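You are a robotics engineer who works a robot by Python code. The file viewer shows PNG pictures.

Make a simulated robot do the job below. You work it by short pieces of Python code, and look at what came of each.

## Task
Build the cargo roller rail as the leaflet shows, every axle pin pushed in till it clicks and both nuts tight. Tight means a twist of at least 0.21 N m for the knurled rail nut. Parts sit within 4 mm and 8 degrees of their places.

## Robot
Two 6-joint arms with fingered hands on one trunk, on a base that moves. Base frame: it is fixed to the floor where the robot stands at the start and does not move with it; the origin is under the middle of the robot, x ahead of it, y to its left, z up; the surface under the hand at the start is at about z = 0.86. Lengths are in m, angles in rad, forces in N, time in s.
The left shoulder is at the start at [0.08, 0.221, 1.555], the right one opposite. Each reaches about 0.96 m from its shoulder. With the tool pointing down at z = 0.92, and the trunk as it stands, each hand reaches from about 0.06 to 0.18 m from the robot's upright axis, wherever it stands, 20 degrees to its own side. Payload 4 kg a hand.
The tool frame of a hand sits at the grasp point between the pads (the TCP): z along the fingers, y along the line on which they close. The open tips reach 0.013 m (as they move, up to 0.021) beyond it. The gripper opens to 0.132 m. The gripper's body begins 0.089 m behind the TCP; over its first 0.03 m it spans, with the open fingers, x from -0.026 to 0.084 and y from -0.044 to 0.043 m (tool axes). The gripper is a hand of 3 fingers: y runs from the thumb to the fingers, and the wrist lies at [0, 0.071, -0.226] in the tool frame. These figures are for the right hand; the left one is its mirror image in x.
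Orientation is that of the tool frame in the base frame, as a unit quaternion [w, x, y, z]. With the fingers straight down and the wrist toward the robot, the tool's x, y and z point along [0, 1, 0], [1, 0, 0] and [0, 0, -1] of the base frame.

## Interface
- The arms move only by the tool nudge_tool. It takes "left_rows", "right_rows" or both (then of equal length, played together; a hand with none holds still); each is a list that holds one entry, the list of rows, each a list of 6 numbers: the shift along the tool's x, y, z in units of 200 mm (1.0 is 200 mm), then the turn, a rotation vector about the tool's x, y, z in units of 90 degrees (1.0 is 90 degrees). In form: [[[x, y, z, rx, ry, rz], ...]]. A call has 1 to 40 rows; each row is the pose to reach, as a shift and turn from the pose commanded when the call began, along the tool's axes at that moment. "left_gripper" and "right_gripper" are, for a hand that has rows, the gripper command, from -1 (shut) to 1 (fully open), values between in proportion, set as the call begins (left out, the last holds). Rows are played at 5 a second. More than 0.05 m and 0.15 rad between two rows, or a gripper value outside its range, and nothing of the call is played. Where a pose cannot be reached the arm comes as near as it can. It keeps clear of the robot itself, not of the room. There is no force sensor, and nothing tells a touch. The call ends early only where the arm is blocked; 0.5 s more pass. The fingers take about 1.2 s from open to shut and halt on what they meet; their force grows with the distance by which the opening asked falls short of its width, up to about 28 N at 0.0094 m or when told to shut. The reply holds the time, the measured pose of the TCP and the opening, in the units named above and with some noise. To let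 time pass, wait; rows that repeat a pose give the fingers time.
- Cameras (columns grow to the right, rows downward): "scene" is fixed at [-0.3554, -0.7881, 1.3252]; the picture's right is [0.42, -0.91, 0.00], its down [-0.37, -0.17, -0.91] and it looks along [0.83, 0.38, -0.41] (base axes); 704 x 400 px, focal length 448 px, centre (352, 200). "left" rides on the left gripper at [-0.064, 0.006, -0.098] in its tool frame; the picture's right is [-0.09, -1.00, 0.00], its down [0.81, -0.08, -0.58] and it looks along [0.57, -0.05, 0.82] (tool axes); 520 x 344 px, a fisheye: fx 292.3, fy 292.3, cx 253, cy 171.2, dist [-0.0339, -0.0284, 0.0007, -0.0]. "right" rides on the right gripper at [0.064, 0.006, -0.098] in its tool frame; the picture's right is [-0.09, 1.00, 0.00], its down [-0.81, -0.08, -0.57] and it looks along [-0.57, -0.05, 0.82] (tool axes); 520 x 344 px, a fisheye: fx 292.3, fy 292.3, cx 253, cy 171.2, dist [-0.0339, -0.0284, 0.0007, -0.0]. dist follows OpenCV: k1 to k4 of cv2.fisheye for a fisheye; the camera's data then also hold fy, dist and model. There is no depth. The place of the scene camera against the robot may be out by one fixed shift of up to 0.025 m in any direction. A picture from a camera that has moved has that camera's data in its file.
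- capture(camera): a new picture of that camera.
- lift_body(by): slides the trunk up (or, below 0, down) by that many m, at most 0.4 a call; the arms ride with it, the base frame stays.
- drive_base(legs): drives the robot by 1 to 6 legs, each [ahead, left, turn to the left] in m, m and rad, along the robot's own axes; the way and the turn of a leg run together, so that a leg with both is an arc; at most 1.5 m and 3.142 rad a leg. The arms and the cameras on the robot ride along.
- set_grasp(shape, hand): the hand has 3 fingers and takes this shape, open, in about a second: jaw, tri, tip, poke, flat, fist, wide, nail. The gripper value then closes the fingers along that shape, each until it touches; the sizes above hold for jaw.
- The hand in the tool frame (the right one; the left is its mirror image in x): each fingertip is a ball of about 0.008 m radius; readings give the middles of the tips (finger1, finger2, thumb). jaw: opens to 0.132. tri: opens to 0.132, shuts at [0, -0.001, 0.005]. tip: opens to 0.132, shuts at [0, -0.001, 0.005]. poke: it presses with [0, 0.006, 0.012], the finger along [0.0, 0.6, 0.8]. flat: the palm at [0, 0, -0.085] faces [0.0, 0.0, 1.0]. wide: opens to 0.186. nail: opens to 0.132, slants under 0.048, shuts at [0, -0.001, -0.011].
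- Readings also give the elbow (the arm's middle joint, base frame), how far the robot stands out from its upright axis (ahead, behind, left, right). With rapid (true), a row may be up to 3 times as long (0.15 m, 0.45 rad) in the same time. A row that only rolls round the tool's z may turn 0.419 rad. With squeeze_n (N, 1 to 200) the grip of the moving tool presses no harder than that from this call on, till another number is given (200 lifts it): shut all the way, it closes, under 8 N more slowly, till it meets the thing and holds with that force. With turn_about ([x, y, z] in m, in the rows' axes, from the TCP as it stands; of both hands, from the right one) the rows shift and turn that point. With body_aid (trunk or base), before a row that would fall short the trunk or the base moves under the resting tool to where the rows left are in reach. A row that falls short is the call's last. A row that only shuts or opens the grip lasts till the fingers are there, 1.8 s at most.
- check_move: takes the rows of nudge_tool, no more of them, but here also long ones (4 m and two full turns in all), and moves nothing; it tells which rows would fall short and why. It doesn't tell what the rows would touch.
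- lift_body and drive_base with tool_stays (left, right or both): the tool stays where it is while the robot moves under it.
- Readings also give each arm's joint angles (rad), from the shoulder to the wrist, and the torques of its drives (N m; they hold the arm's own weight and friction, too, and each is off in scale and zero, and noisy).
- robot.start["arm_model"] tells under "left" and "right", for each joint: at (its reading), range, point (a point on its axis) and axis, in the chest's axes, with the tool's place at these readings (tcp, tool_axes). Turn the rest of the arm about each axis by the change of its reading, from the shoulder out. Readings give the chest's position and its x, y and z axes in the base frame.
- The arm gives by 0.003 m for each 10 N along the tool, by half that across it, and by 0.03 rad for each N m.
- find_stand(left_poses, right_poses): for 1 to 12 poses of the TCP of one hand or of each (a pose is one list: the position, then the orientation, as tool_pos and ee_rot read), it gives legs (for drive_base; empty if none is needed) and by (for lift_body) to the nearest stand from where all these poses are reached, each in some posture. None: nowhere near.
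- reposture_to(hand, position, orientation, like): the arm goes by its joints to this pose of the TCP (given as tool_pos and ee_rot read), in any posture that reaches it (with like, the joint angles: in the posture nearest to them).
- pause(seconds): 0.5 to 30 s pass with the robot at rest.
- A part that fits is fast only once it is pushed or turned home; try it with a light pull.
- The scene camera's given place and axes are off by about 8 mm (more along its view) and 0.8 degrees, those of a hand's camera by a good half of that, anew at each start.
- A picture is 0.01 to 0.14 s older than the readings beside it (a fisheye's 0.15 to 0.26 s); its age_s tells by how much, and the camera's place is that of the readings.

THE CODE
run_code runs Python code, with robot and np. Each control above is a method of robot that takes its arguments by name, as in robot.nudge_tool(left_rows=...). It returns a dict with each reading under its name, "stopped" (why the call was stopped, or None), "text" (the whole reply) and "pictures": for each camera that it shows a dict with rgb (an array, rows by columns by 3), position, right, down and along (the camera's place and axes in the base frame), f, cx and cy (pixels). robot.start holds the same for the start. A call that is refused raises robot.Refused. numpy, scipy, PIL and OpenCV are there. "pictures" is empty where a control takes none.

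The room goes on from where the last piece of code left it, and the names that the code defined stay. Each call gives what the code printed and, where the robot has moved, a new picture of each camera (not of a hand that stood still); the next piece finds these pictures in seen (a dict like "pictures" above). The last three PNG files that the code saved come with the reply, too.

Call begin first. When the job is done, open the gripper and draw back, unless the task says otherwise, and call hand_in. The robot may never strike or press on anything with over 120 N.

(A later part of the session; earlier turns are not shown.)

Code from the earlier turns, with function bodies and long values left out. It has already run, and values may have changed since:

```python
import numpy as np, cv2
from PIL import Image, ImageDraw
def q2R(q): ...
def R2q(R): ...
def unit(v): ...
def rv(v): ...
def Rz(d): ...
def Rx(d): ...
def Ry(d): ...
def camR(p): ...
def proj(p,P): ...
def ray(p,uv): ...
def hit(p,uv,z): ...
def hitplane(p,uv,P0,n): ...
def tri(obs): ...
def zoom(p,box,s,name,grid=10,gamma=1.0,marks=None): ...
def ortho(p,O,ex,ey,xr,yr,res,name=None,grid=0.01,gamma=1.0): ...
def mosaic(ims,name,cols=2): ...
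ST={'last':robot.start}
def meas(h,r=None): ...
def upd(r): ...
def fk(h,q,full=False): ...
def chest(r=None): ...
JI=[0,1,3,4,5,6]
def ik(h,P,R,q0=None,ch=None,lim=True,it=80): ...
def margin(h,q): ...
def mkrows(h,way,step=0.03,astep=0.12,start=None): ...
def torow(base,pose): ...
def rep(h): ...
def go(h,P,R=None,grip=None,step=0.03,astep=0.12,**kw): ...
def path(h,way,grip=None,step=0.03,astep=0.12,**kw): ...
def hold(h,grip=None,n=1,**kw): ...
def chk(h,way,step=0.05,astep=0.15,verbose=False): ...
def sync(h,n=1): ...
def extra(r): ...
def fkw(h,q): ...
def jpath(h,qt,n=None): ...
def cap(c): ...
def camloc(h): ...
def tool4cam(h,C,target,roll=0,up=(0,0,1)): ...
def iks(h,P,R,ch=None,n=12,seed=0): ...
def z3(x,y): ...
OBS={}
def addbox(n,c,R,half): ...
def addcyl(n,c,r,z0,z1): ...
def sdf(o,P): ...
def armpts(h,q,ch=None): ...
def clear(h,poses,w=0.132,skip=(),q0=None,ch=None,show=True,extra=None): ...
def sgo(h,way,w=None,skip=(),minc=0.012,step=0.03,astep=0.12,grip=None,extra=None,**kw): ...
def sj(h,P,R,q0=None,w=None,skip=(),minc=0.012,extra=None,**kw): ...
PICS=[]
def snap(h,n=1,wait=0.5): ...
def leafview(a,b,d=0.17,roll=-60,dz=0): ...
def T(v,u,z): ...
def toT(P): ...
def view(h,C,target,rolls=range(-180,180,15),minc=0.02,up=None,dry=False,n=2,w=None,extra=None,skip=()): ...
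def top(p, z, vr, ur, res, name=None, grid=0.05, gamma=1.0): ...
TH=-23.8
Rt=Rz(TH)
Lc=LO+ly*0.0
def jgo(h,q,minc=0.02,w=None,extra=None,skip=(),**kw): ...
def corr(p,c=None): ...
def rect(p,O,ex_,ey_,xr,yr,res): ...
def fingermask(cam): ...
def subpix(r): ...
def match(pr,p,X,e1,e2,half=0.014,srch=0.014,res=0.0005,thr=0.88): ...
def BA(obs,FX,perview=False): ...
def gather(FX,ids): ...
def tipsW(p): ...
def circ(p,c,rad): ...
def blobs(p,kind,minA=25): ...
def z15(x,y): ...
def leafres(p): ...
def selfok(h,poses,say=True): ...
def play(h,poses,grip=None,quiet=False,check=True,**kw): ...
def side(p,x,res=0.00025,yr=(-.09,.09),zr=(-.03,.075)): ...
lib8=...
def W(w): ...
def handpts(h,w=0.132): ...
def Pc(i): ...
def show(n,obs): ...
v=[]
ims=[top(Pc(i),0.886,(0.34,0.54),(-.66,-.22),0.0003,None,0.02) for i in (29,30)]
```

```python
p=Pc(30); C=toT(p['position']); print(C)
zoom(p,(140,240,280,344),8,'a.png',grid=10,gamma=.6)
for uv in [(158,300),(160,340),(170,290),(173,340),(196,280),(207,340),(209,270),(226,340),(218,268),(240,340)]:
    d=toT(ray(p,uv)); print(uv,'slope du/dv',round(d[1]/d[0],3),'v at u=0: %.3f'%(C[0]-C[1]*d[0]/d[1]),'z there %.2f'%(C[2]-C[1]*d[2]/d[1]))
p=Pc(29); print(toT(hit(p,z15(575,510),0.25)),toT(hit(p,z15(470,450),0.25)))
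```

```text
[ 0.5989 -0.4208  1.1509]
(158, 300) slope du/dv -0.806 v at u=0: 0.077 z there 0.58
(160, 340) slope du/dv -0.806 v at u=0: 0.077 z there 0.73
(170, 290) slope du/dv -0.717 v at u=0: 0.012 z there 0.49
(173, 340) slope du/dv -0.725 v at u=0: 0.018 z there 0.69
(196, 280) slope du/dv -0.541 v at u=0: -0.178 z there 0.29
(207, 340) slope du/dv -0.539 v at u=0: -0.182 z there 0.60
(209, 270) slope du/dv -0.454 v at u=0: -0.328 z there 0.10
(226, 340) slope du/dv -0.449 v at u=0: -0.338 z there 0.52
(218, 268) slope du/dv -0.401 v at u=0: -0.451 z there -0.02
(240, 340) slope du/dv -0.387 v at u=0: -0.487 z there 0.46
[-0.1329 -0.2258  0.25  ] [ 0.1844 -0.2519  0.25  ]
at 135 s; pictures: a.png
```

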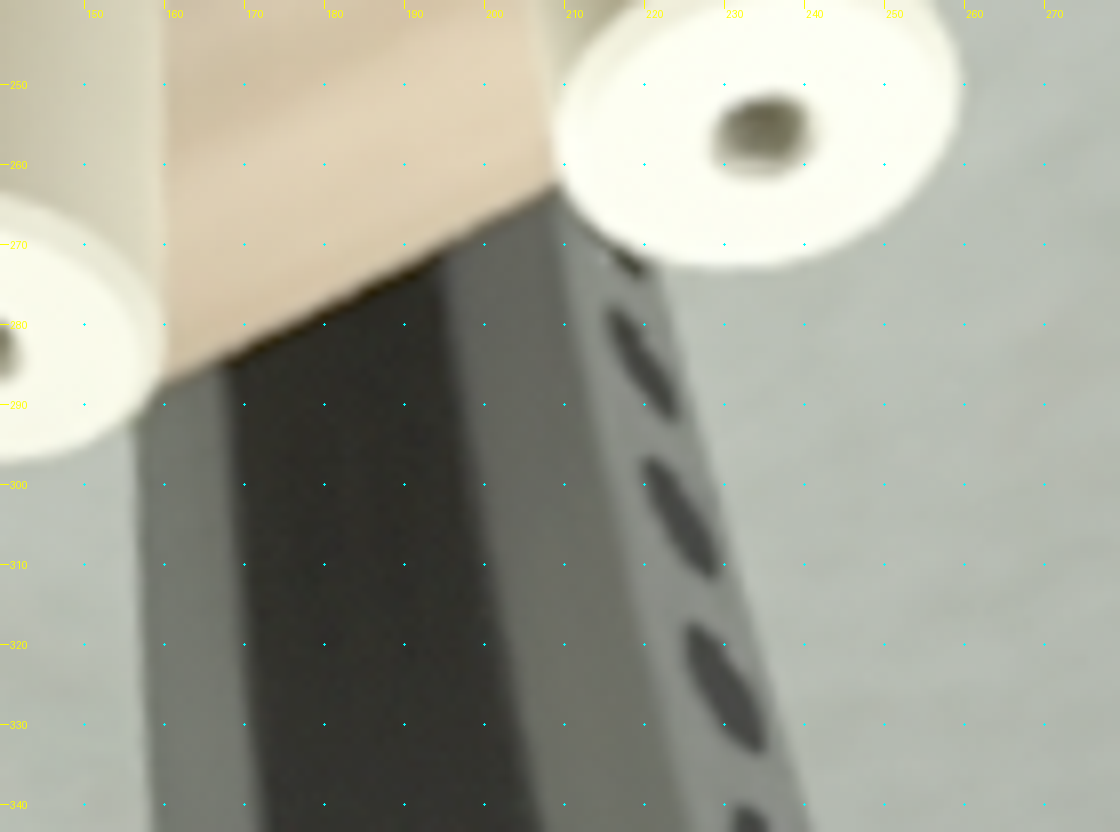

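```python
lib9=r'''
Z=np.array([0,0,1.])
def stand(v,u,z=1.584,hd=0): return T(v,u,z),Rt@Rz(hd)
def Rpick(gam,beta):
    a=Rt@np.array([np.cos(np.radians(gam)),np.sin(np.radians(gam)),0]); b=np.radians(beta)
    z=np.cos(b)*a-np.sin(b)*Z; x=np.sin(b)*a+np.cos(b)*Z
    return np.array([x,np.cross(z,x),z]).T
def Rdown(yaw=0,tilt=0):
    # tool x along +v turned by yaw; tilt>0 points the fingers toward tool +x (about tool y)
    return Rpick(yaw,90-tilt)
QN=np.array([0.2,0.1,0,1.5,0.6,-1.3,1.3])
def evalp(h,P,R,ch,w=0.07,skip=(),q0=QN):
    q,e=ik(h,P,R,q0,ch)
    if e>1e-3: return None
    c,_=clear(h,[(P,R)],w,skip,q0=q,ch=ch,show=False)
    return np.round(q[JI],2),round(margin(h,q),2),c
UB=[0.0665-0.0687*k for k in range(6)]; VC=0.6295; ZA=0.931
'''
open('lib9.py','w').write(lib9); exec(lib9)
RP={'r0':(0.55,0.305),'r1':(0.451,-0.275),'r2':(0.424,-0.3695),'r3':(0.985,-0.152),'r4':(0.882,-0.48)}
for k,c in RP.items(): addcyl(k,T(*c,0),0.024,0.86,0.953)
for st in ((0,0,1.584),(0,0,1.45),(-0.1,0.05,1.45),(0.1,0.1,1.45),(0.12,0.05,1.35)):
    ch=stand(*st); print('stand',st)
    for k in (0,5):
        print('  place',k,[evalp('right',T(VC,UB[k],0.94),Rdown(0,-b),ch,skip=('rail',)) for b in (15,25)])
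    for n in ('r1','r3'):
      for g in (0,-30):
        print('  pick',n,g,[evalp('right',T(*RP[n],0.907),Rpick(g,b),ch,skip=(n,)) for b in (15,25)])
```

```text
stand (0, 0, 1.584)
  place 0 [None, None]
  place 5 [None, None]
  pick r1 0 [(array([ 0.68, -0.21,  1.1 ,  1.52, -1.31, -0.48]), np.float64(0.7), 0.006), (array([ 0.64, -0.26,  1.28,  1.37, -1.24, -0.19]), np.float64(0.76), 0.005)]
  pick r1 -30 [(array([ 0.05, -0.33,  1.18,  2.68, -0.55, -1.05]), np.float64(0.18), 0.022), (array([ 0.08, -0.38,  1.36,  2.23, -0.37, -0.51]), np.float64(0.63), 0.021)]
  pick r3 0 [None, None]
  pick r3 -30 [None, None]
stand (0, 0, 1.45)
  place 0 [(array([-0.34,  0.9 ,  0.51,  0.75, -1.43,  1.89]), np.float64(0.48), 0.064), None]
  place 5 [(array([ 0.21,  0.75,  0.79,  0.67, -1.88,  1.56]), np.float64(0.12), 0.064), None]
  pick r1 0 [(array([ 0.67, -0.42,  1.72,  1.42, -1.35, -0.06]), np.float64(0.66), 0.006), (array([ 0.63, -0.43,  1.84,  1.26, -1.34,  0.2 ]), np.float64(0.66), 0.005)]
  pick r1 -30 [(array([ 0.05, -0.54,  1.79,  2.03, -0.26, -0.35]), np.float64(0.61), 0.022), (array([ 0.08, -0.55,  1.91,  1.15, -0.32,  0.63]), np.float64(0.6), 0.021)]
  pick r3 0 [None, None]
  pick r3 -30 [None, None]
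stand (-0.1, 0.05, 1.45)
  place 0 [None, None]
  place 5 [None, None]
  pick r1 0 [(array([ 0.6 , -0.14,  1.5 ,  1.42, -1.28,  0.01]), np.float64(0.73), 0.006), (array([ 0.58, -0.14,  1.61,  1.25, -1.3 ,  0.28]), np.float64(0.7), 0.005)]
  pick r1 -30 [(array([ 0.22, -0.28,  1.62,  1.59, -0.41,  0.06]), np.float64(0.87), 0.022), (array([ 0.24, -0.27,  1.73,  1.08, -0.5 ,  0.68]), np.float64(0.84), 0.021)]
  pick r3 0 [None, None]
  pick r3 -30 [None, None]
stand (0.1, 0.1, 1.45)
  place 0 [(array([-0.22,  0.41,  1.38,  0.76, -1.78,  2.06]), np.float64(0.23), 0.064), (array([-0.21,  0.51,  1.17,  0.81, -1.84,  2.1 ]), np.float64(0.17), 0.062)]
  place 5 [None, None]
  pick r1 0 [(array([ 1.32, -0.34,  1.67,  1.24, -1.96, -0.19]), np.float64(0.05), 0.006), (array([ 1.27, -0.36,  1.8 ,  1.15, -1.94,  0.  ]), np.float64(0.07), 0.005)]
  pick r1 -30 [(array([ 1.13, -0.62,  1.82,  1.47, -1.27, -0.15]), np.float64(0.53), 0.022), (array([ 1.07, -0.63,  1.95,  1.3 , -1.23,  0.13]), np.float64(0.52), 0.021)]
  pick r3 0 [None, None]
  pick r3 -30 [None, None]
stand (0.12, 0.05, 1.35)
  place 0 [(array([-0.33,  0.46,  1.6 ,  0.8 , -1.91,  2.33]), np.float64(0.1), 0.064), (array([-0.3 ,  0.54,  1.43,  0.87, -1.95,  2.39]), np.float64(0.05), 0.062)]
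  place 5 [None, None]
  pick r1 0 [None, None]
  pick r1 -30 [(array([ 1.07, -0.86,  2.21,  1.43, -1.23,  0.  ]), np.float64(0.29), 0.022), (array([ 0.98, -0.86,  2.32,  1.26, -1.19,  0.31]), np.float64(0.24), 0.021)]
  pick r3 0 [(array([ 0.09,  0.6 ,  0.78,  1.47, -0.79,  0.11]), np.float64(0.75), -0.02), (array([ 0.09,  0.62,  0.86,  1.21, -0.85,  0.47]), np.float64(0.82), 0.008)]
  pick r3 -30 [(array([-0.12,  0.58,  0.82,  1.13, -0.08,  0.6 ]), np.float64(0.79), -0.021), (array([-0.1 ,  0.59,  0.91,  0.41, -0.29,  1.43]), np.float64(0.88), -0.006)]
at 135 s; pictures: none, as the robot has not moved
```

```python
def f(e): return None if e is None else (e[0].tolist(),float(e[1]),e[2])
QM=np.array([0.0,0.1,0,1.5,-0.6,-1.3,-1.3])
for st in ((0,0,1.584),(-0.1,0.05,1.5),(0,0.15,1.5),(0.12,0.05,1.45),(0.14,0.05,1.38)):
    ch=stand(*st); print('stand',st)
    for k in (0,3,5):
        print('  place',k,[f(evalp('right',T(VC,UB[k],0.94),Rdown(180,-b),ch,skip=('rail',),q0=QM)) for b in (15,25)])
    for n,g in (('r1',0),('r1',-15),('r2',-15),('r3',0),('r3',-15),('r4',-25)):
        print('  pick',n,g,[f(evalp('right',T(*RP[n],0.907),Rpick(g,b),ch,skip=(n,))) for b in (20,30)])
```

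```text
stand (0, 0, 1.584)
  place 0 [None, None]
  place 3 [([-0.3, 0.42, 0.96, -0.75, -1.43, -1.05], 0.58, 0.064), ([-0.32, 0.31, 1.08, -0.82, -1.35, -0.92], 0.66, 0.062)]
  place 5 [([-0.03, 0.35, 1.08, -0.74, -1.28, -1.28], 0.73, 0.064), ([-0.03, 0.24, 1.19, -0.79, -1.16, -1.15], 0.84, 0.054)]
  pick r1 0 [([0.66, -0.24, 1.2, 1.45, -1.27, -0.34], 0.74, 0.005), ([0.61, -0.28, 1.36, 1.29, -1.23, -0.05], 0.78, 0.004)]
  pick r1 -15 [([0.42, -0.33, 1.27, 1.77, -0.87, -0.38], 0.82, 0.013), ([0.41, -0.36, 1.42, 1.49, -0.83, 0.01], 0.79, 0.013)]
  pick r2 -15 [([0.92, -0.24, 1.2, 1.45, -1.27, -0.34], 0.74, -0.011), ([0.87, -0.28, 1.36, 1.29, -1.23, -0.05], 0.78, -0.01)]
  pick r3 0 [None, None]
  pick r3 -15 [None, None]
  pick r4 -25 [None, None]
stand (-0.1, 0.05, 1.5)
  place 0 [None, None]
  place 3 [([-0.17, 0.7, 0.75, -0.74, -1.39, -1.19], 0.62, 0.064), ([-0.18, 0.55, 0.96, -0.79, -1.33, -1.11], 0.68, 0.062)]
  place 5 [([0.06, 0.66, 0.81, -0.72, -1.26, -1.38], 0.75, 0.064), ([0.06, 0.52, 1.01, -0.74, -1.17, -1.3], 0.84, 0.054)]
  pick r1 0 [([0.59, -0.1, 1.36, 1.38, -1.26, -0.01], 0.75, 0.005), ([0.56, -0.1, 1.47, 1.21, -1.28, 0.26], 0.73, 0.004)]
  pick r1 -15 [([0.44, -0.2, 1.45, 1.48, -0.87, 0.04], 0.96, 0.013), ([0.43, -0.19, 1.56, 1.23, -0.91, 0.4], 0.96, 0.013)]
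  pick r2 -15 [([0.76, -0.11, 1.37, 1.4, -1.17, 0.0], 0.84, -0.011), ([0.73, -0.11, 1.48, 1.22, -1.19, 0.29], 0.81, -0.01)]
  pick r3 0 [None, None]
  pick r3 -15 [None, None]
  pick r4 -25 [None, None]
stand (0, 0.15, 1.5)
  place 0 [([-0.4, 0.44, 1.18, -0.74, -1.68, -1.14], 0.33, 0.064), ([-0.43, 0.34, 1.3, -0.8, -1.59, -1.02], 0.42, 0.062)]
  place 3 [([-0.0, 0.31, 1.37, -0.7, -1.46, -1.47], 0.55, 0.064), ([-0.0, 0.21, 1.48, -0.72, -1.33, -1.36], 0.68, 0.062)]
  place 5 [([0.27, 0.37, 1.29, -0.64, -1.27, -1.67], 0.73, 0.064), ([0.29, 0.26, 1.4, -0.62, -1.13, -1.59], 0.87, 0.054)]
  pick r1 0 [([1.04, -0.09, 1.35, 1.26, -1.67, -0.12], 0.34, 0.005), ([0.99, -0.1, 1.47, 1.14, -1.67, 0.1], 0.34, 0.004)]
  pick r1 -15 [([0.96, -0.23, 1.48, 1.36, -1.36, -0.04], 0.65, 0.013), ([0.92, -0.23, 1.59, 1.2, -1.37, 0.22], 0.64, 0.013)]
  pick r2 -15 [([1.19, -0.04, 1.3, 1.29, -1.57, -0.09], 0.44, -0.011), ([1.15, -0.05, 1.42, 1.17, -1.58, 0.14], 0.43, -0.01)]
  pick r3 0 [None, None]
  pick r3 -15 [None, None]
  pick r4 -25 [None, None]
stand (0.12, 0.05, 1.45)
  place 0 [None, ([-0.74, 0.21, 1.62, -0.84, -1.95, -0.95], 0.06, 0.062)]
  place 3 [([-0.26, 0.04, 1.87, -0.76, -1.8, -1.44], 0.21, 0.064), ([-0.29, -0.06, 1.94, -0.79, -1.67, -1.29], 0.34, 0.062)]
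  place 5 [([0.1, 0.01, 1.9, -0.67, -1.58, -1.7], 0.43, 0.064), ([0.11, -0.09, 1.98, -0.66, -1.42, -1.57], 0.59, 0.054)]
  pick r1 0 [([1.33, -0.49, 1.82, 1.17, -1.96, -0.15], 0.05, 0.005), ([1.24, -0.51, 1.94, 1.09, -1.92, 0.04], 0.09, 0.004)]
  pick r1 -15 [([1.31, -0.63, 1.89, 1.25, -1.68, -0.13], 0.33, 0.013), ([1.2, -0.65, 2.01, 1.16, -1.61, 0.11], 0.39, 0.013)]
  pick r2 -15 [([1.55, -0.41, 1.77, 1.19, -1.93, -0.11], 0.08, -0.011), ([1.47, -0.42, 1.89, 1.11, -1.91, 0.09], 0.1, -0.01)]
  pick r3 0 [None, None]
  pick r3 -15 [None, None]
  pick r4 -25 [([0.55, 0.67, 0.41, 1.67, -0.81, -0.2], 0.37, 0.02), ([0.55, 0.63, 0.59, 1.35, -0.82, 0.24], 0.56, 0.026)]
stand (0.14, 0.05, 1.38)
  place 0 [None, None]
  place 3 [([-0.28, 0.06, 2.07, -0.81, -1.96, -1.59], 0.05, 0.064), ([-0.31, -0.05, 2.15, -0.82, -1.83, -1.44], 0.18, 0.062)]
  place 5 [([0.1, 0.03, 2.11, -0.68, -1.75, -1.84], 0.26, 0.062), ([0.11, -0.08, 2.18, -0.65, -1.58, -1.71], 0.38, 0.054)]
  pick r1 0 [None, None]
  pick r1 -15 [([1.47, -0.71, 2.13, 1.24, -1.88, -0.01], 0.13, 0.013), ([1.35, -0.71, 2.24, 1.15, -1.82, 0.21], 0.19, 0.013)]
  pick r2 -15 [None, None]
  pick r3 0 [([0.09, 0.56, 0.83, 1.38, -0.81, 0.23], 0.8, -0.001), ([0.09, 0.59, 0.88, 1.14, -0.88, 0.56], 0.85, 0.026)]
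  pick r3 -15 [([-0.01, 0.5, 0.92, 1.26, -0.46, 0.44], 0.89, -0.005), ([-0.0, 0.53, 0.98, 0.93, -0.59, 0.88], 0.94, 0.022)]
  pick r4 -25 [([0.57, 0.43, 1.04, 1.31, -0.86, 0.33], 1.0, -0.005), ([0.57, 0.47, 1.09, 1.09, -0.95, 0.63], 1.05, 0.018)]
at 135 s; pictures: none, as the robot has not moved
```

```python
lib10=r'''
def bx(n,v0,v1,u0,u1,z0,z1): addbox(n,T((v0+v1)/2,(u0+u1)/2,(z0+z1)/2),Rt,[abs(v1-v0)/2,abs(u1-u0)/2,abs(z1-z0)/2])
def base():
    x,y,hd=ST['last']['robot x, y, heading']; p=toT([x,y,0]); return p[0],p[1],np.degrees(hd)-TH,ST['last']['chest position'][2]
def drive(v,u,z=None,hd=0):
    v0,u0,h0,z0=base()
    def lift():
        if z is not None and abs(z-z0)>0.008:
            r=upd(robot.lift_body(by=float(z-z0)))
            if r['stopped'] or extra(r): print('LIFT',r['stopped'],extra(r))
    if z is not None and z>z0: lift()
    d=Rz(-h0)@np.array([v-v0,u-u0,0])
    if np.linalg.norm(d)>0.008 or abs(hd-h0)>1.5:
        legs=[[float(d[0]),float(d[1]),0.0]] if abs(hd-h0)<=1.5 else [[float(d[0]),float(d[1]),0.0],[0,0,float(np.radians(hd-h0))]]
        r=upd(robot.drive_base(legs=legs))
        if r['stopped'] or extra(r): print('DRIVE',r['stopped'],extra(r))
    if z is not None and z<z0: lift()
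    upd(robot.pause(seconds=0.5))
    for h in ('left','right'): sync(h)
    print('base',np.round(base(),3),'R',toT(meas('right')[0]),'L',toT(meas('left')[0]))
QPARK=[0.35,-0.2,2.15,0.6,-0.9,1.0]
'''
open('lib10.py','w').write(lib10); exec(lib10)
del OBS['rail']
bx('fw',0.571,0.578,0.111,-0.321,0.89,0.947); bx('bw',0.681,0.688,0.111,-0.321,0.89,0.947)
bx('fwl',0.571,0.578,0.176,-0.386,0.89,0.921); bx('bwl',0.681,0.688,0.176,-0.386,0.89,0.921)
bx('floor',0.571,0.688,0.176,-0.386,0.86,0.897)
for k in range(6):
    for s in (-1,1): bx('V%d%d'%(k,s),0.609,0.651,UB[k]+s*0.022,UB[k]+s*0.027,0.897,0.9215)
addcyl('studL',T(0.6295,0.140,0),0.005,0.897,0.951); addcyl('studR',T(0.6285,-0.350,0),0.005,0.897,0.951)
bx('rack',0.412,0.508,-0.42,-0.63,0.86,0.893); bx('heads',0.38,0.403,-0.424,-0.624,0.878,0.897); bx('tips',0.508,0.528,-0.428,-0.62,0.882,0.892)
bx('plateL',0.645,0.80,0.225,0.345,0.86,0.884); bx('plateR',0.655,0.81,-0.42,-0.545,0.86,0.884)
addcyl('spA',T(0.812,-0.158,0),0.012,0.86,0.885); addcyl('spB',T(0.872,-0.322,0),0.012,0.86,0.885)
jgo('right',QPARK)
drive(-0.02,0.14,1.5)
v=[]
for C,tg in ((T(0.50,0.20,1.16),T(0.58,0.31,0.88)),(T(0.45,-0.22,1.13),T(0.45,-0.31,0.90))):
    try: v.append(view('right',C,tg,minc=0.025,n=3))
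    except RuntimeError as e: print(C,e)
mosaic([zoom(p,(0,0,520,344),1.5,None,grid=0,gamma=.8) for p in v],'a.png',2)
```

```text
clear right [('studR', (0.083, 0, 18)), ('fw', (0.085, 0, 18)), ('fwl', (0.106, 0, 18)), ('V5-1', (0.117, 0, 18))] n 9 ikerr 0.0000 margin 0.38 q [ 0.35 -0.19  2.14  0.6  -0.9   1.  ]
right t138 P [ 0.3635 -0.5842  1.2149] err mm [-0.3 -0.7 -1.5] deg [0.1 0.2 0. ] w 0.1322 q [ 0.35 -0.2   2.15  0.6  -0.9   1.  ]
base [-0.023  0.14  -0.608  1.501] R [ 0.5463 -0.2453  1.1333] L [0.5421 0.4758 1.3239]
view roll -15 clear 0.084 q [-0.48 -0.01  1.8   0.95 -0.85  1.17]
pic 31
view roll 30 clear 0.049 q [ 0.41 -0.24  2.12  0.38 -1.25  1.22]
pic 32
at 150 s; pictures: scene, right, left, a.png
```

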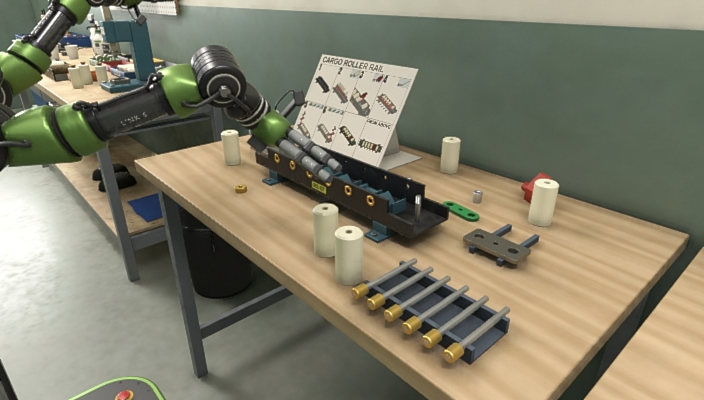

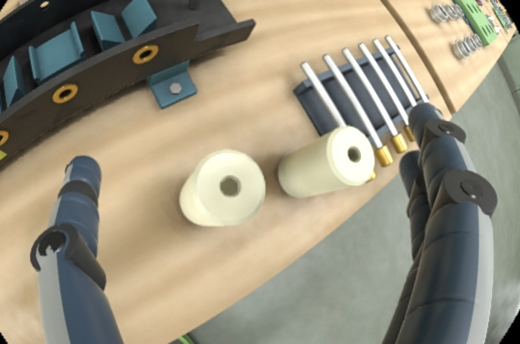

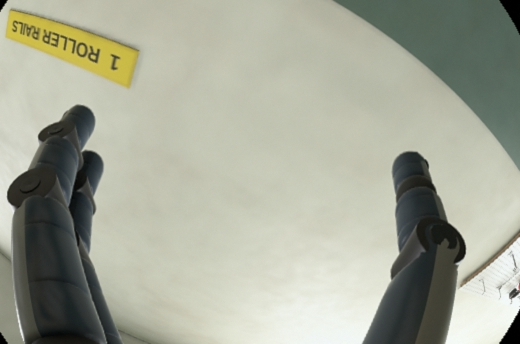

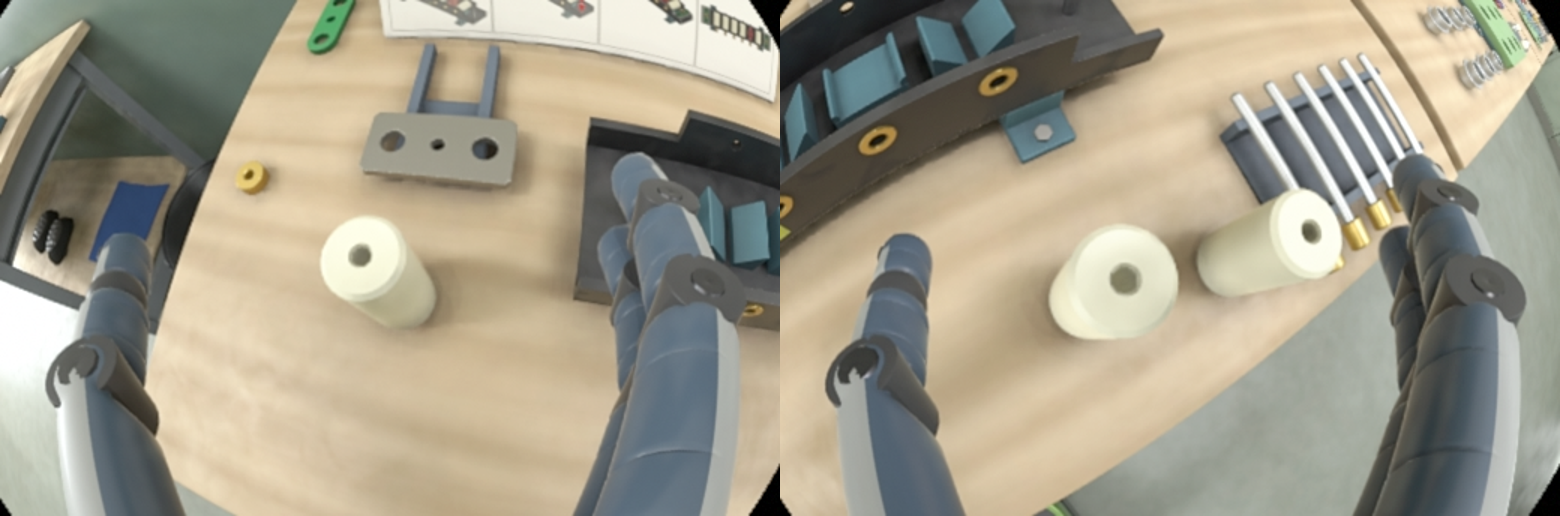

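```python
a=show('r1',[(32,z15(1125,279)),(30,z15(984,424))])
b=show('r2',[(32,z15(1310,231)),(30,z15(1132,384))])
c=show('r0',[(31,z15(360,256)),(18,z3(102,124))])
c2=show('r0',[(31,z15(360,256)),(17,z15(7,694))])
show('nut2',[(31,z15(251,174)),(17,z15(37,567))])
show('b6',[(32,z15(998,82)),(19,(387,203.1))])
def ring(C,ax,r,n=48):
    ax=unit(ax); a=unit(np.cross(ax,[.31,.52,.8])); b=np.cross(ax,a)
    return np.array([C+r*(a*np.cos(t)+b*np.sin(t)) for t in np.linspace(0,2*np.pi,n,endpoint=False)])
def rollerpts(C,ax,L=0.093,r=0.0238,ch=0.003):
    ax=unit(ax); out=[]
    for s in (-1,1): out+=[ring(C+ax*s*L/2,ax,r-ch,30),ring(C+ax*s*(L/2-ch),ax,r,40),ring(C+ax*s*L/2,ax,.006,12)]
    return np.concatenate(out)
ims=[]
for i,X,box in ((32,a,(170,110,390,240)),(32,b,(170,110,390,240)),(31,c,(190,130,310,230)),(18,c,(0,20,100,150))):
    C=np.array([X[0],X[1],0.9065]); ims.append(zoom(Pc(i),box,4,None,grid=0,marks=proj(Pc(i),rollerpts(C,Z))))
mosaic(ims,'a.png',2)
```

```text
r1 [ 0.4528 -0.275   0.9544] [(0.4, 0.1), (-0.2, -0.1)]
r2 [ 0.4262 -0.3695  0.9538] [(0.4, 0.1), (-0.3, -0.2)]
r0 [0.5617 0.2898 0.9553] [(0.0, -0.0), (-0.0, 0.0)]
r0 [0.5629 0.2916 0.9511] [(-0.0, -0.0), (0.0, 0.0)]
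nut2 [0.6439 0.4478 0.8754] [(-0.0, -0.1), (0.0, 0.1)]
b6 [ 0.5702 -0.2749  0.9294] [(0.2, 0.3), (-0.1, -0.3)]
at 150 s; pictures: a.png
```

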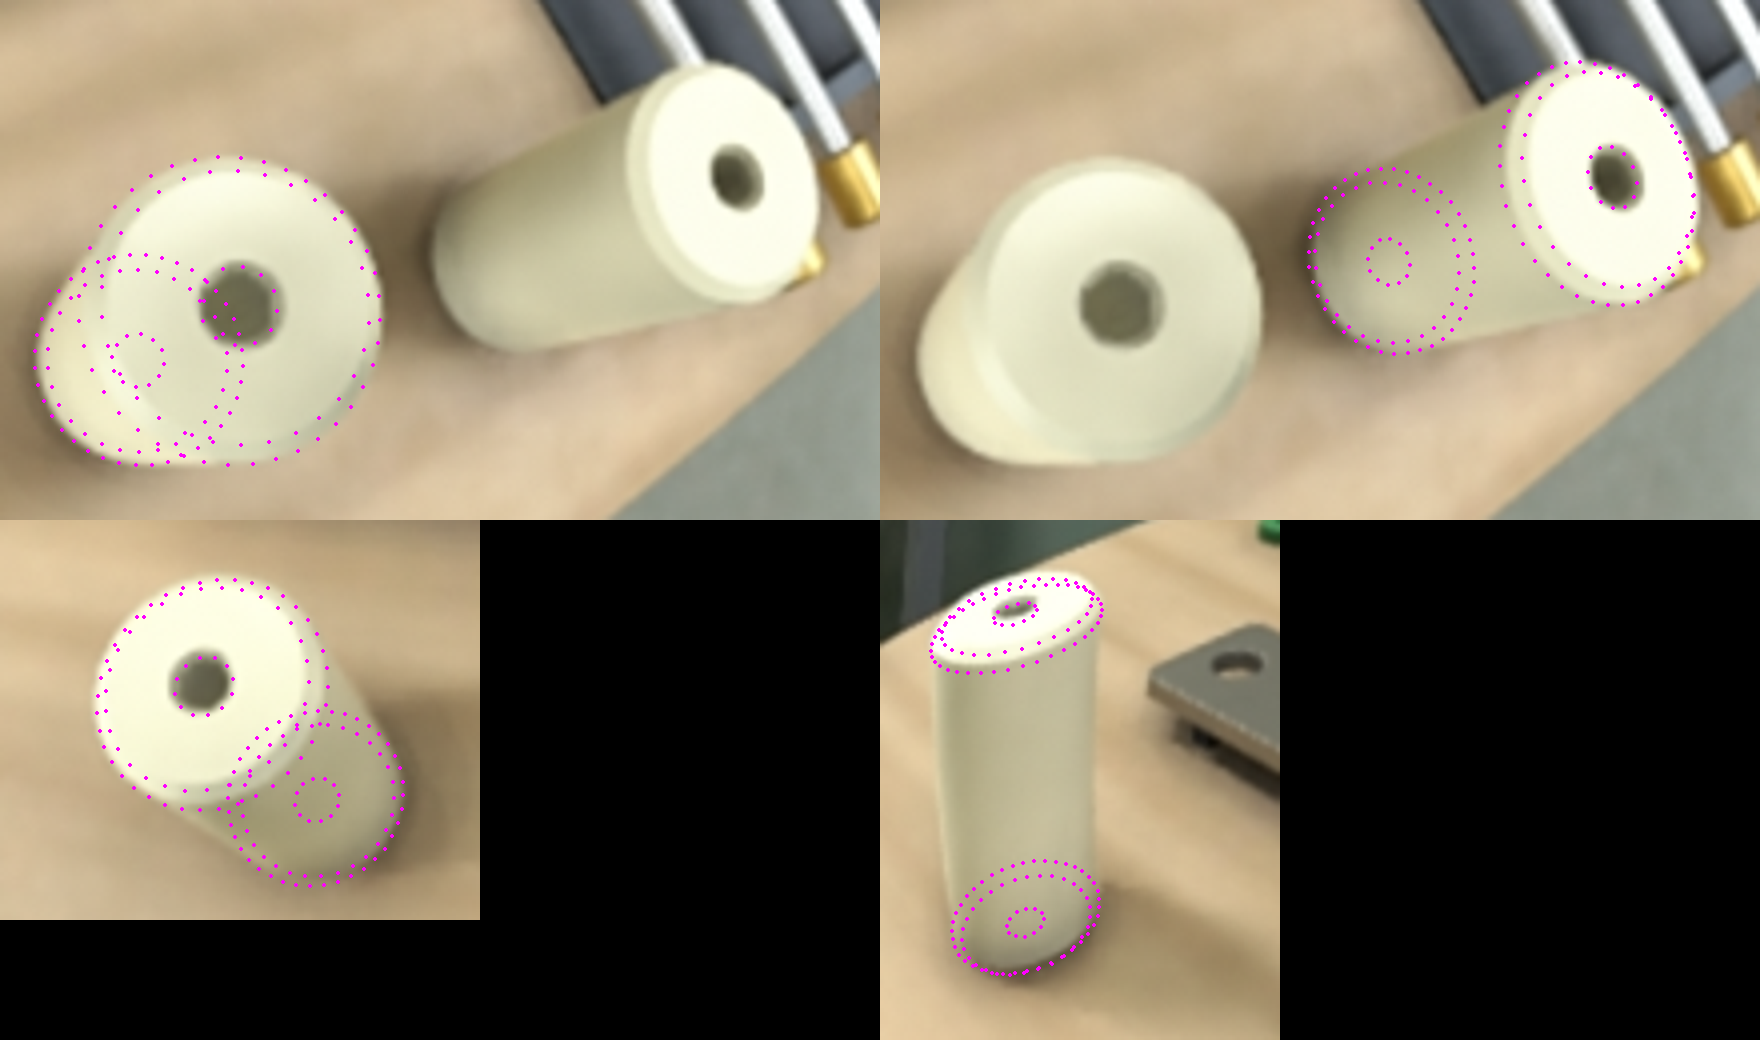

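```python
RL,RR=0.094,0.0235
RP.update(r0=(0.562,0.290),r1=(0.4528,-0.275),r2=(0.4262,-0.3695))
for k,c in RP.items(): addcyl(k,T(*c,0),0.024,0.86,0.954)
def pre_roller(n,gam,beta=20,w=0.085,via=None):
    R=Rpick(gam,beta); C=T(*RP[n],0.907); P=C-0.006*R[:,2]
    Pp=P-0.065*R[:,2]
    sj('right',Pp+[0,0,0.07],R,q0=QN,w=0.132,grip=W(w))
    sgo('right',[(Pp,R)],w=w,minc=0.008)
    clear('right',mkrows('right',[(P,R)],0.01),w)
    p=corr(snap('right',2)); zoom(p,(100,0,420,344),3,'a.png',grid=0,marks=proj(p,rollerpts(C,Z,RL,RR)))
    return P,R,C
P,R,C=pre_roller('r1',-20)
```

```text
clear right [('r2', (0.035, 3, 9)), ('r1', (0.046, 3, 9)), ('fw', (0.09, 0, 18)), ('table', (0.093, 2, 18))] n 8 ikerr 0.0000 margin 0.47 q [ 0.97 -0.47  1.94  1.32 -1.33  0.19]
right hand would fall short: row 6, 7, 8 (row 6: the arm would meet the robot's body; short by 0.011 m and 0.122 rad; the last pose is in reach with the trunk moved by 0.05 m; with body_aid the robot looks for a place from which the rows are in reach)
Traceback (most recent call last):
  File "code37", line 13, in <module>
    P,R,C=pre_roller('r1',-20)
          ~~~~~~~~~~^^^^^^^^^^
  File "code37", line 8, in pre_roller
    sj('right',Pp+[0,0,0.07],R,q0=QN,w=0.132,grip=W(w))
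    ~~^^^^^^^^^^^^^^^^^^^^^^^^^^^^^^^^^^^^^^^^^^^^^^^^^
  File "code27", line 13, in play
    if check and len(poses)>2 and not selfok(h,poses): raise RuntimeError('check_move refuses')
                                                       ^^^^^^^^^^^^^^^^^^^^^^^^^^^^^^^^^^^^^^^^
RuntimeError: check_move refuses
at 150 s; pictures: scene
```

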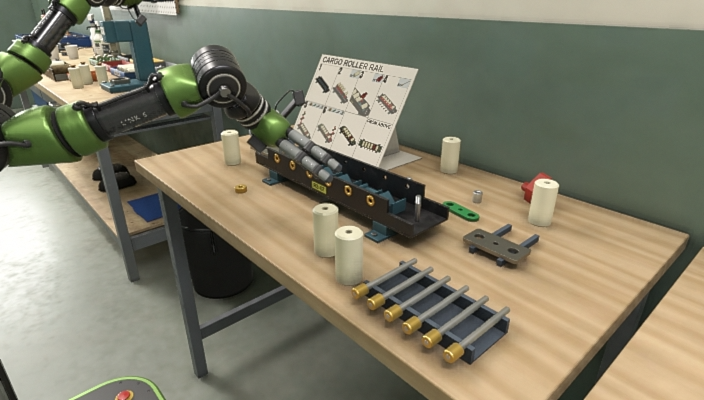

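```python
drive(-0.11,0.10,1.5)
P,R,C=pre_roller('r1',-20)
```

```text
base [-0.109  0.1   -0.436  1.501] R [ 0.369  -0.3044  1.0207] L [0.4576 0.4355 1.3237]
clear right [('r1', (0.042, 0, 18)), ('r2', (0.051, 5, 9)), ('table', (0.112, 1, 18)), ('heads', (0.128, 6, 9))] n 8 ikerr 0.0000 margin 0.48 q [ 0.56 -0.37  1.88  1.29 -0.95  0.34]
right t155 P [ 0.256  -0.3883  1.0011] err mm [ 0.8 -0.1 -0.2] deg [-0.1  0.2 -0. ] w 0.0845 q [ 0.56 -0.39  1.89  1.29 -0.95  0.34]
clear right [('r1', (0.045, 2, 0)), ('r2', (0.049, 2, 0)), ('table', (0.05, 2, 9)), ('heads', (0.118, 2, 9))] n 3 ikerr 0.0000 margin 0.77 q [ 0.56 -0.32  1.63  1.43 -0.91  0.1 ]
right t156 P [ 0.2564 -0.3907  0.9329] err mm [ 1.2 -2.5  1.6] deg [-0.1  0.1 -0. ] w 0.0845 q [ 0.56 -0.34  1.64  1.44 -0.92  0.1 ]
clear right [('r2', (0.015, 6, 1)), ('r1', (0.018, 6, 18)), ('table', (0.028, 6, 9)), ('rack', (0.091, 6, 9))] n 7 ikerr 0.0000 margin 0.85 q [ 0.51 -0.15  1.41  1.48 -0.86  0.05]
at 157 s; pictures: scene, right, left, a.png
```

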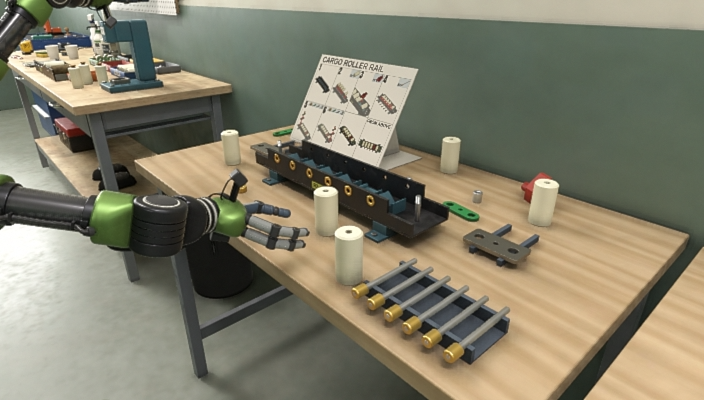

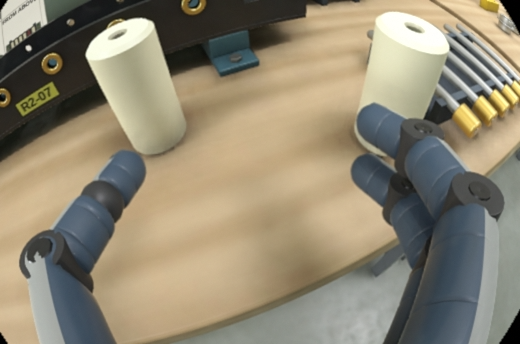

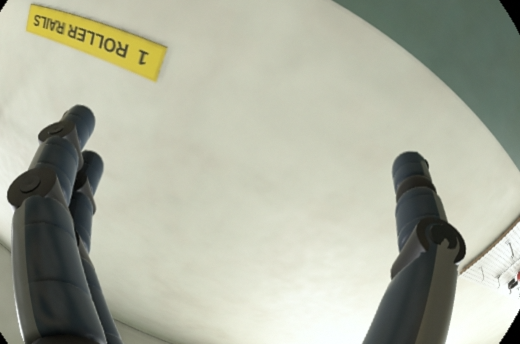

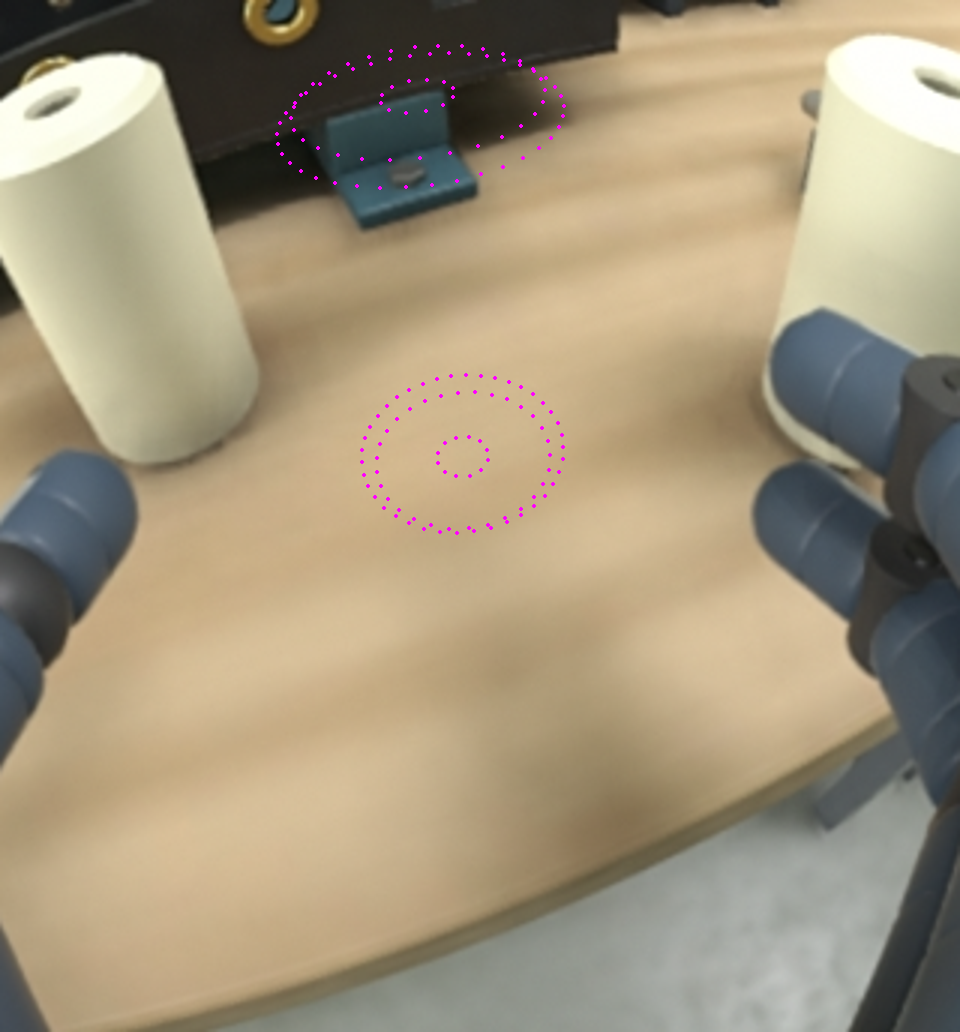

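```python
s0=robot.start['pictures']['scene']['rgb'].astype(float); s1=cap('scene')['rgb'].astype(float)
d=np.abs(cv2.GaussianBlur(s0,(0,0),1)-cv2.GaussianBlur(s1,(0,0),1)).max(2)
Image.fromarray(np.clip(d*4,0,255).astype(np.uint8)).resize((1408,800)).save('b.png')
p=Pc(len(PICS)-1); print(p['id'])
X=hit(p,(118,34),0.954); print(toT(X)); X2=hit(p,(413,28),0.954); print(toT(X2))
zoom(p,(40,0,480,200),3,'a.png',grid=0,marks=np.r_[proj(p,rollerpts(np.r_[X[:2],.907],Z,RL,RR)),proj(p,rollerpts(T(*RP['r2'],.907),Z,RL,RR))])
```

```text
33
[ 0.5034 -0.2145  0.954 ]
[ 0.4254 -0.3689  0.954 ]
at 157 s; pictures: b.png, a.png
```

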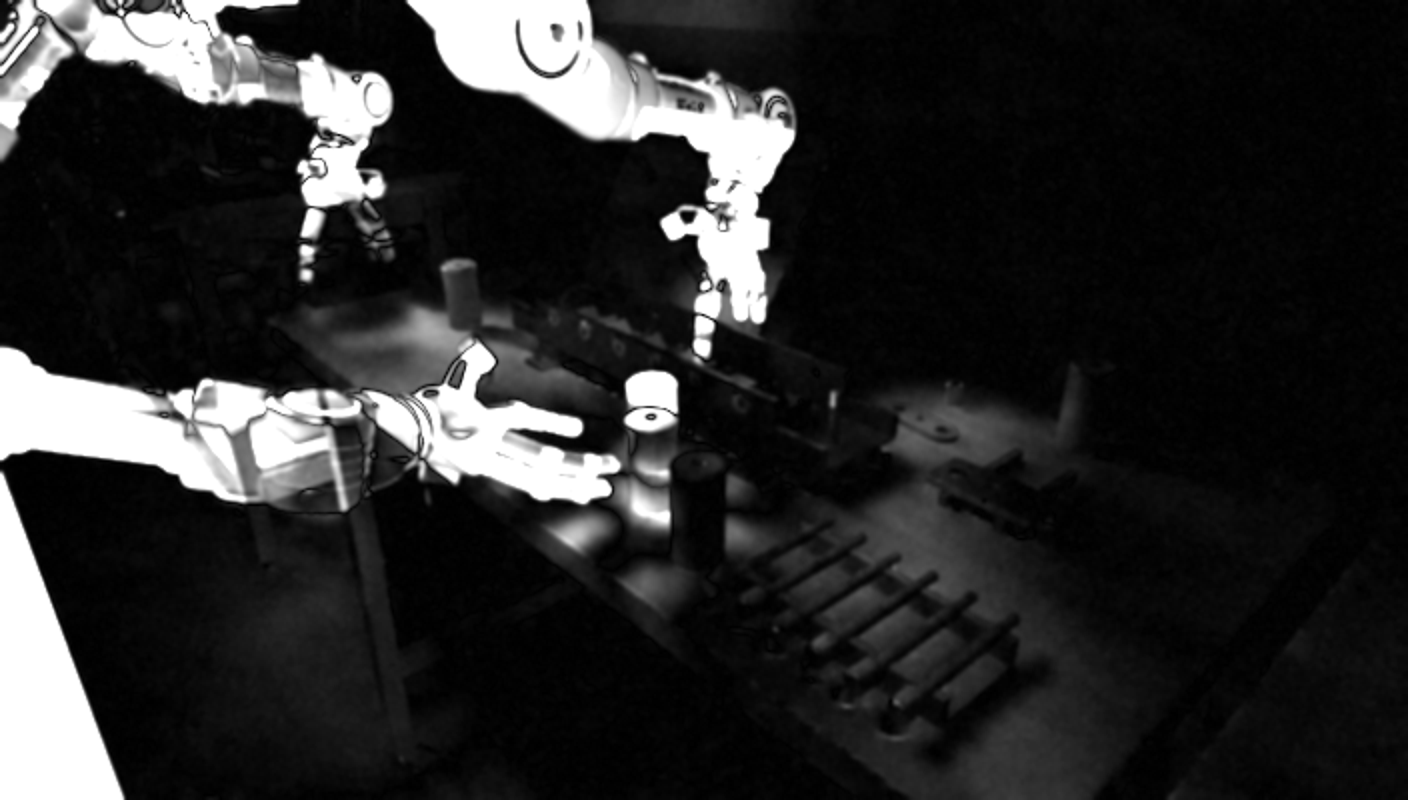

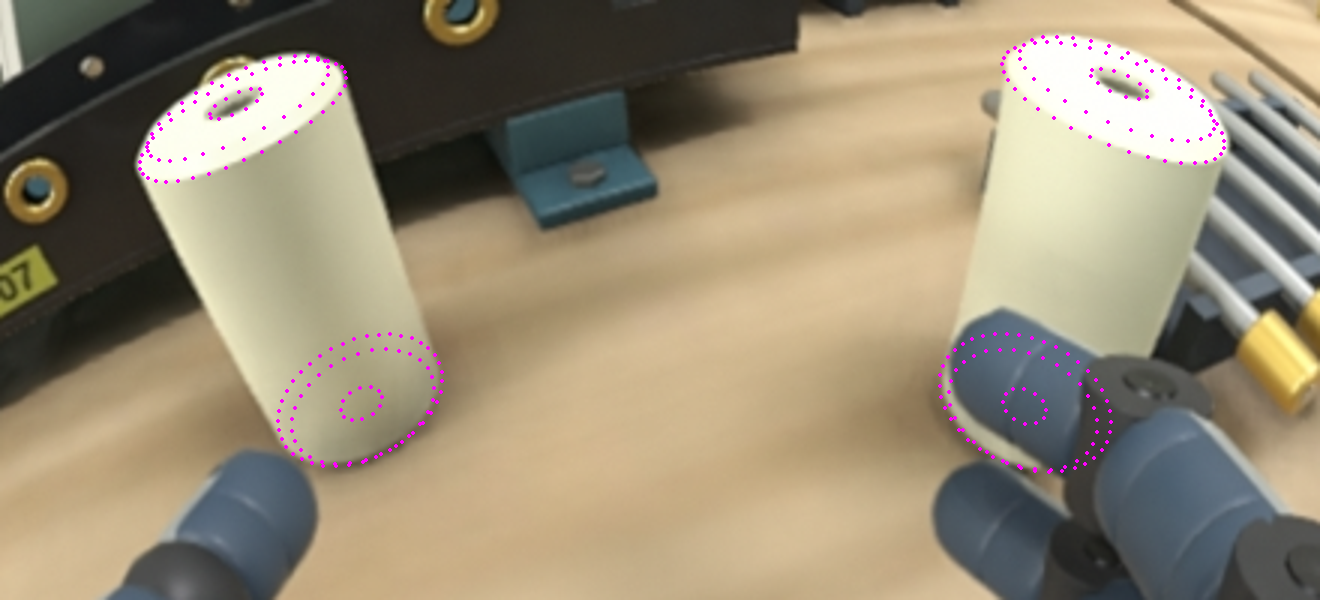

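```python
RP['r1']=(0.5034,-0.2145); addcyl('r1',T(*RP['r1'],0),0.024,0.86,0.954)
R=Rpick(-10,20); C=T(*RP['r1'],0.907); P=C-0.006*R[:,2]
sgo('right',[(P-0.05*R[:,2],R)],minc=0.008)
p=corr(snap('right',2)); zoom(p,(100,0,420,344),3,'a.png',grid=0,marks=proj(p,rollerpts(C,Z,RL,RR)))
clear('right',mkrows('right',[(P,R)],0.01),0.085)
```

```text
clear right [('r1', (0.035, 2, 0)), ('table', (0.045, 2, 9)), ('r2', (0.053, 0, 0)), ('fw', (0.098, 2, 18))] n 3 ikerr 0.0000 margin 0.87 q [ 0.42 -0.19  1.5   1.42 -0.94  0.11]
right t158 P [ 0.3321 -0.3701  0.9275] err mm [1.8 0.  1.3] deg [ 0.  -0.3  0.2] w 0.0845 q [ 0.42 -0.2   1.51  1.43 -0.95  0.1 ]
clear right [('r1', (0.018, 4, 18)), ('table', (0.028, 4, 9)), ('fw', (0.051, 4, 18)), ('fwl', (0.051, 4, 18))] n 5 ikerr 0.0000 margin 0.99 q [ 0.38 -0.05  1.31  1.47 -0.9   0.05]
at 158 s; pictures: scene, right, a.png
```

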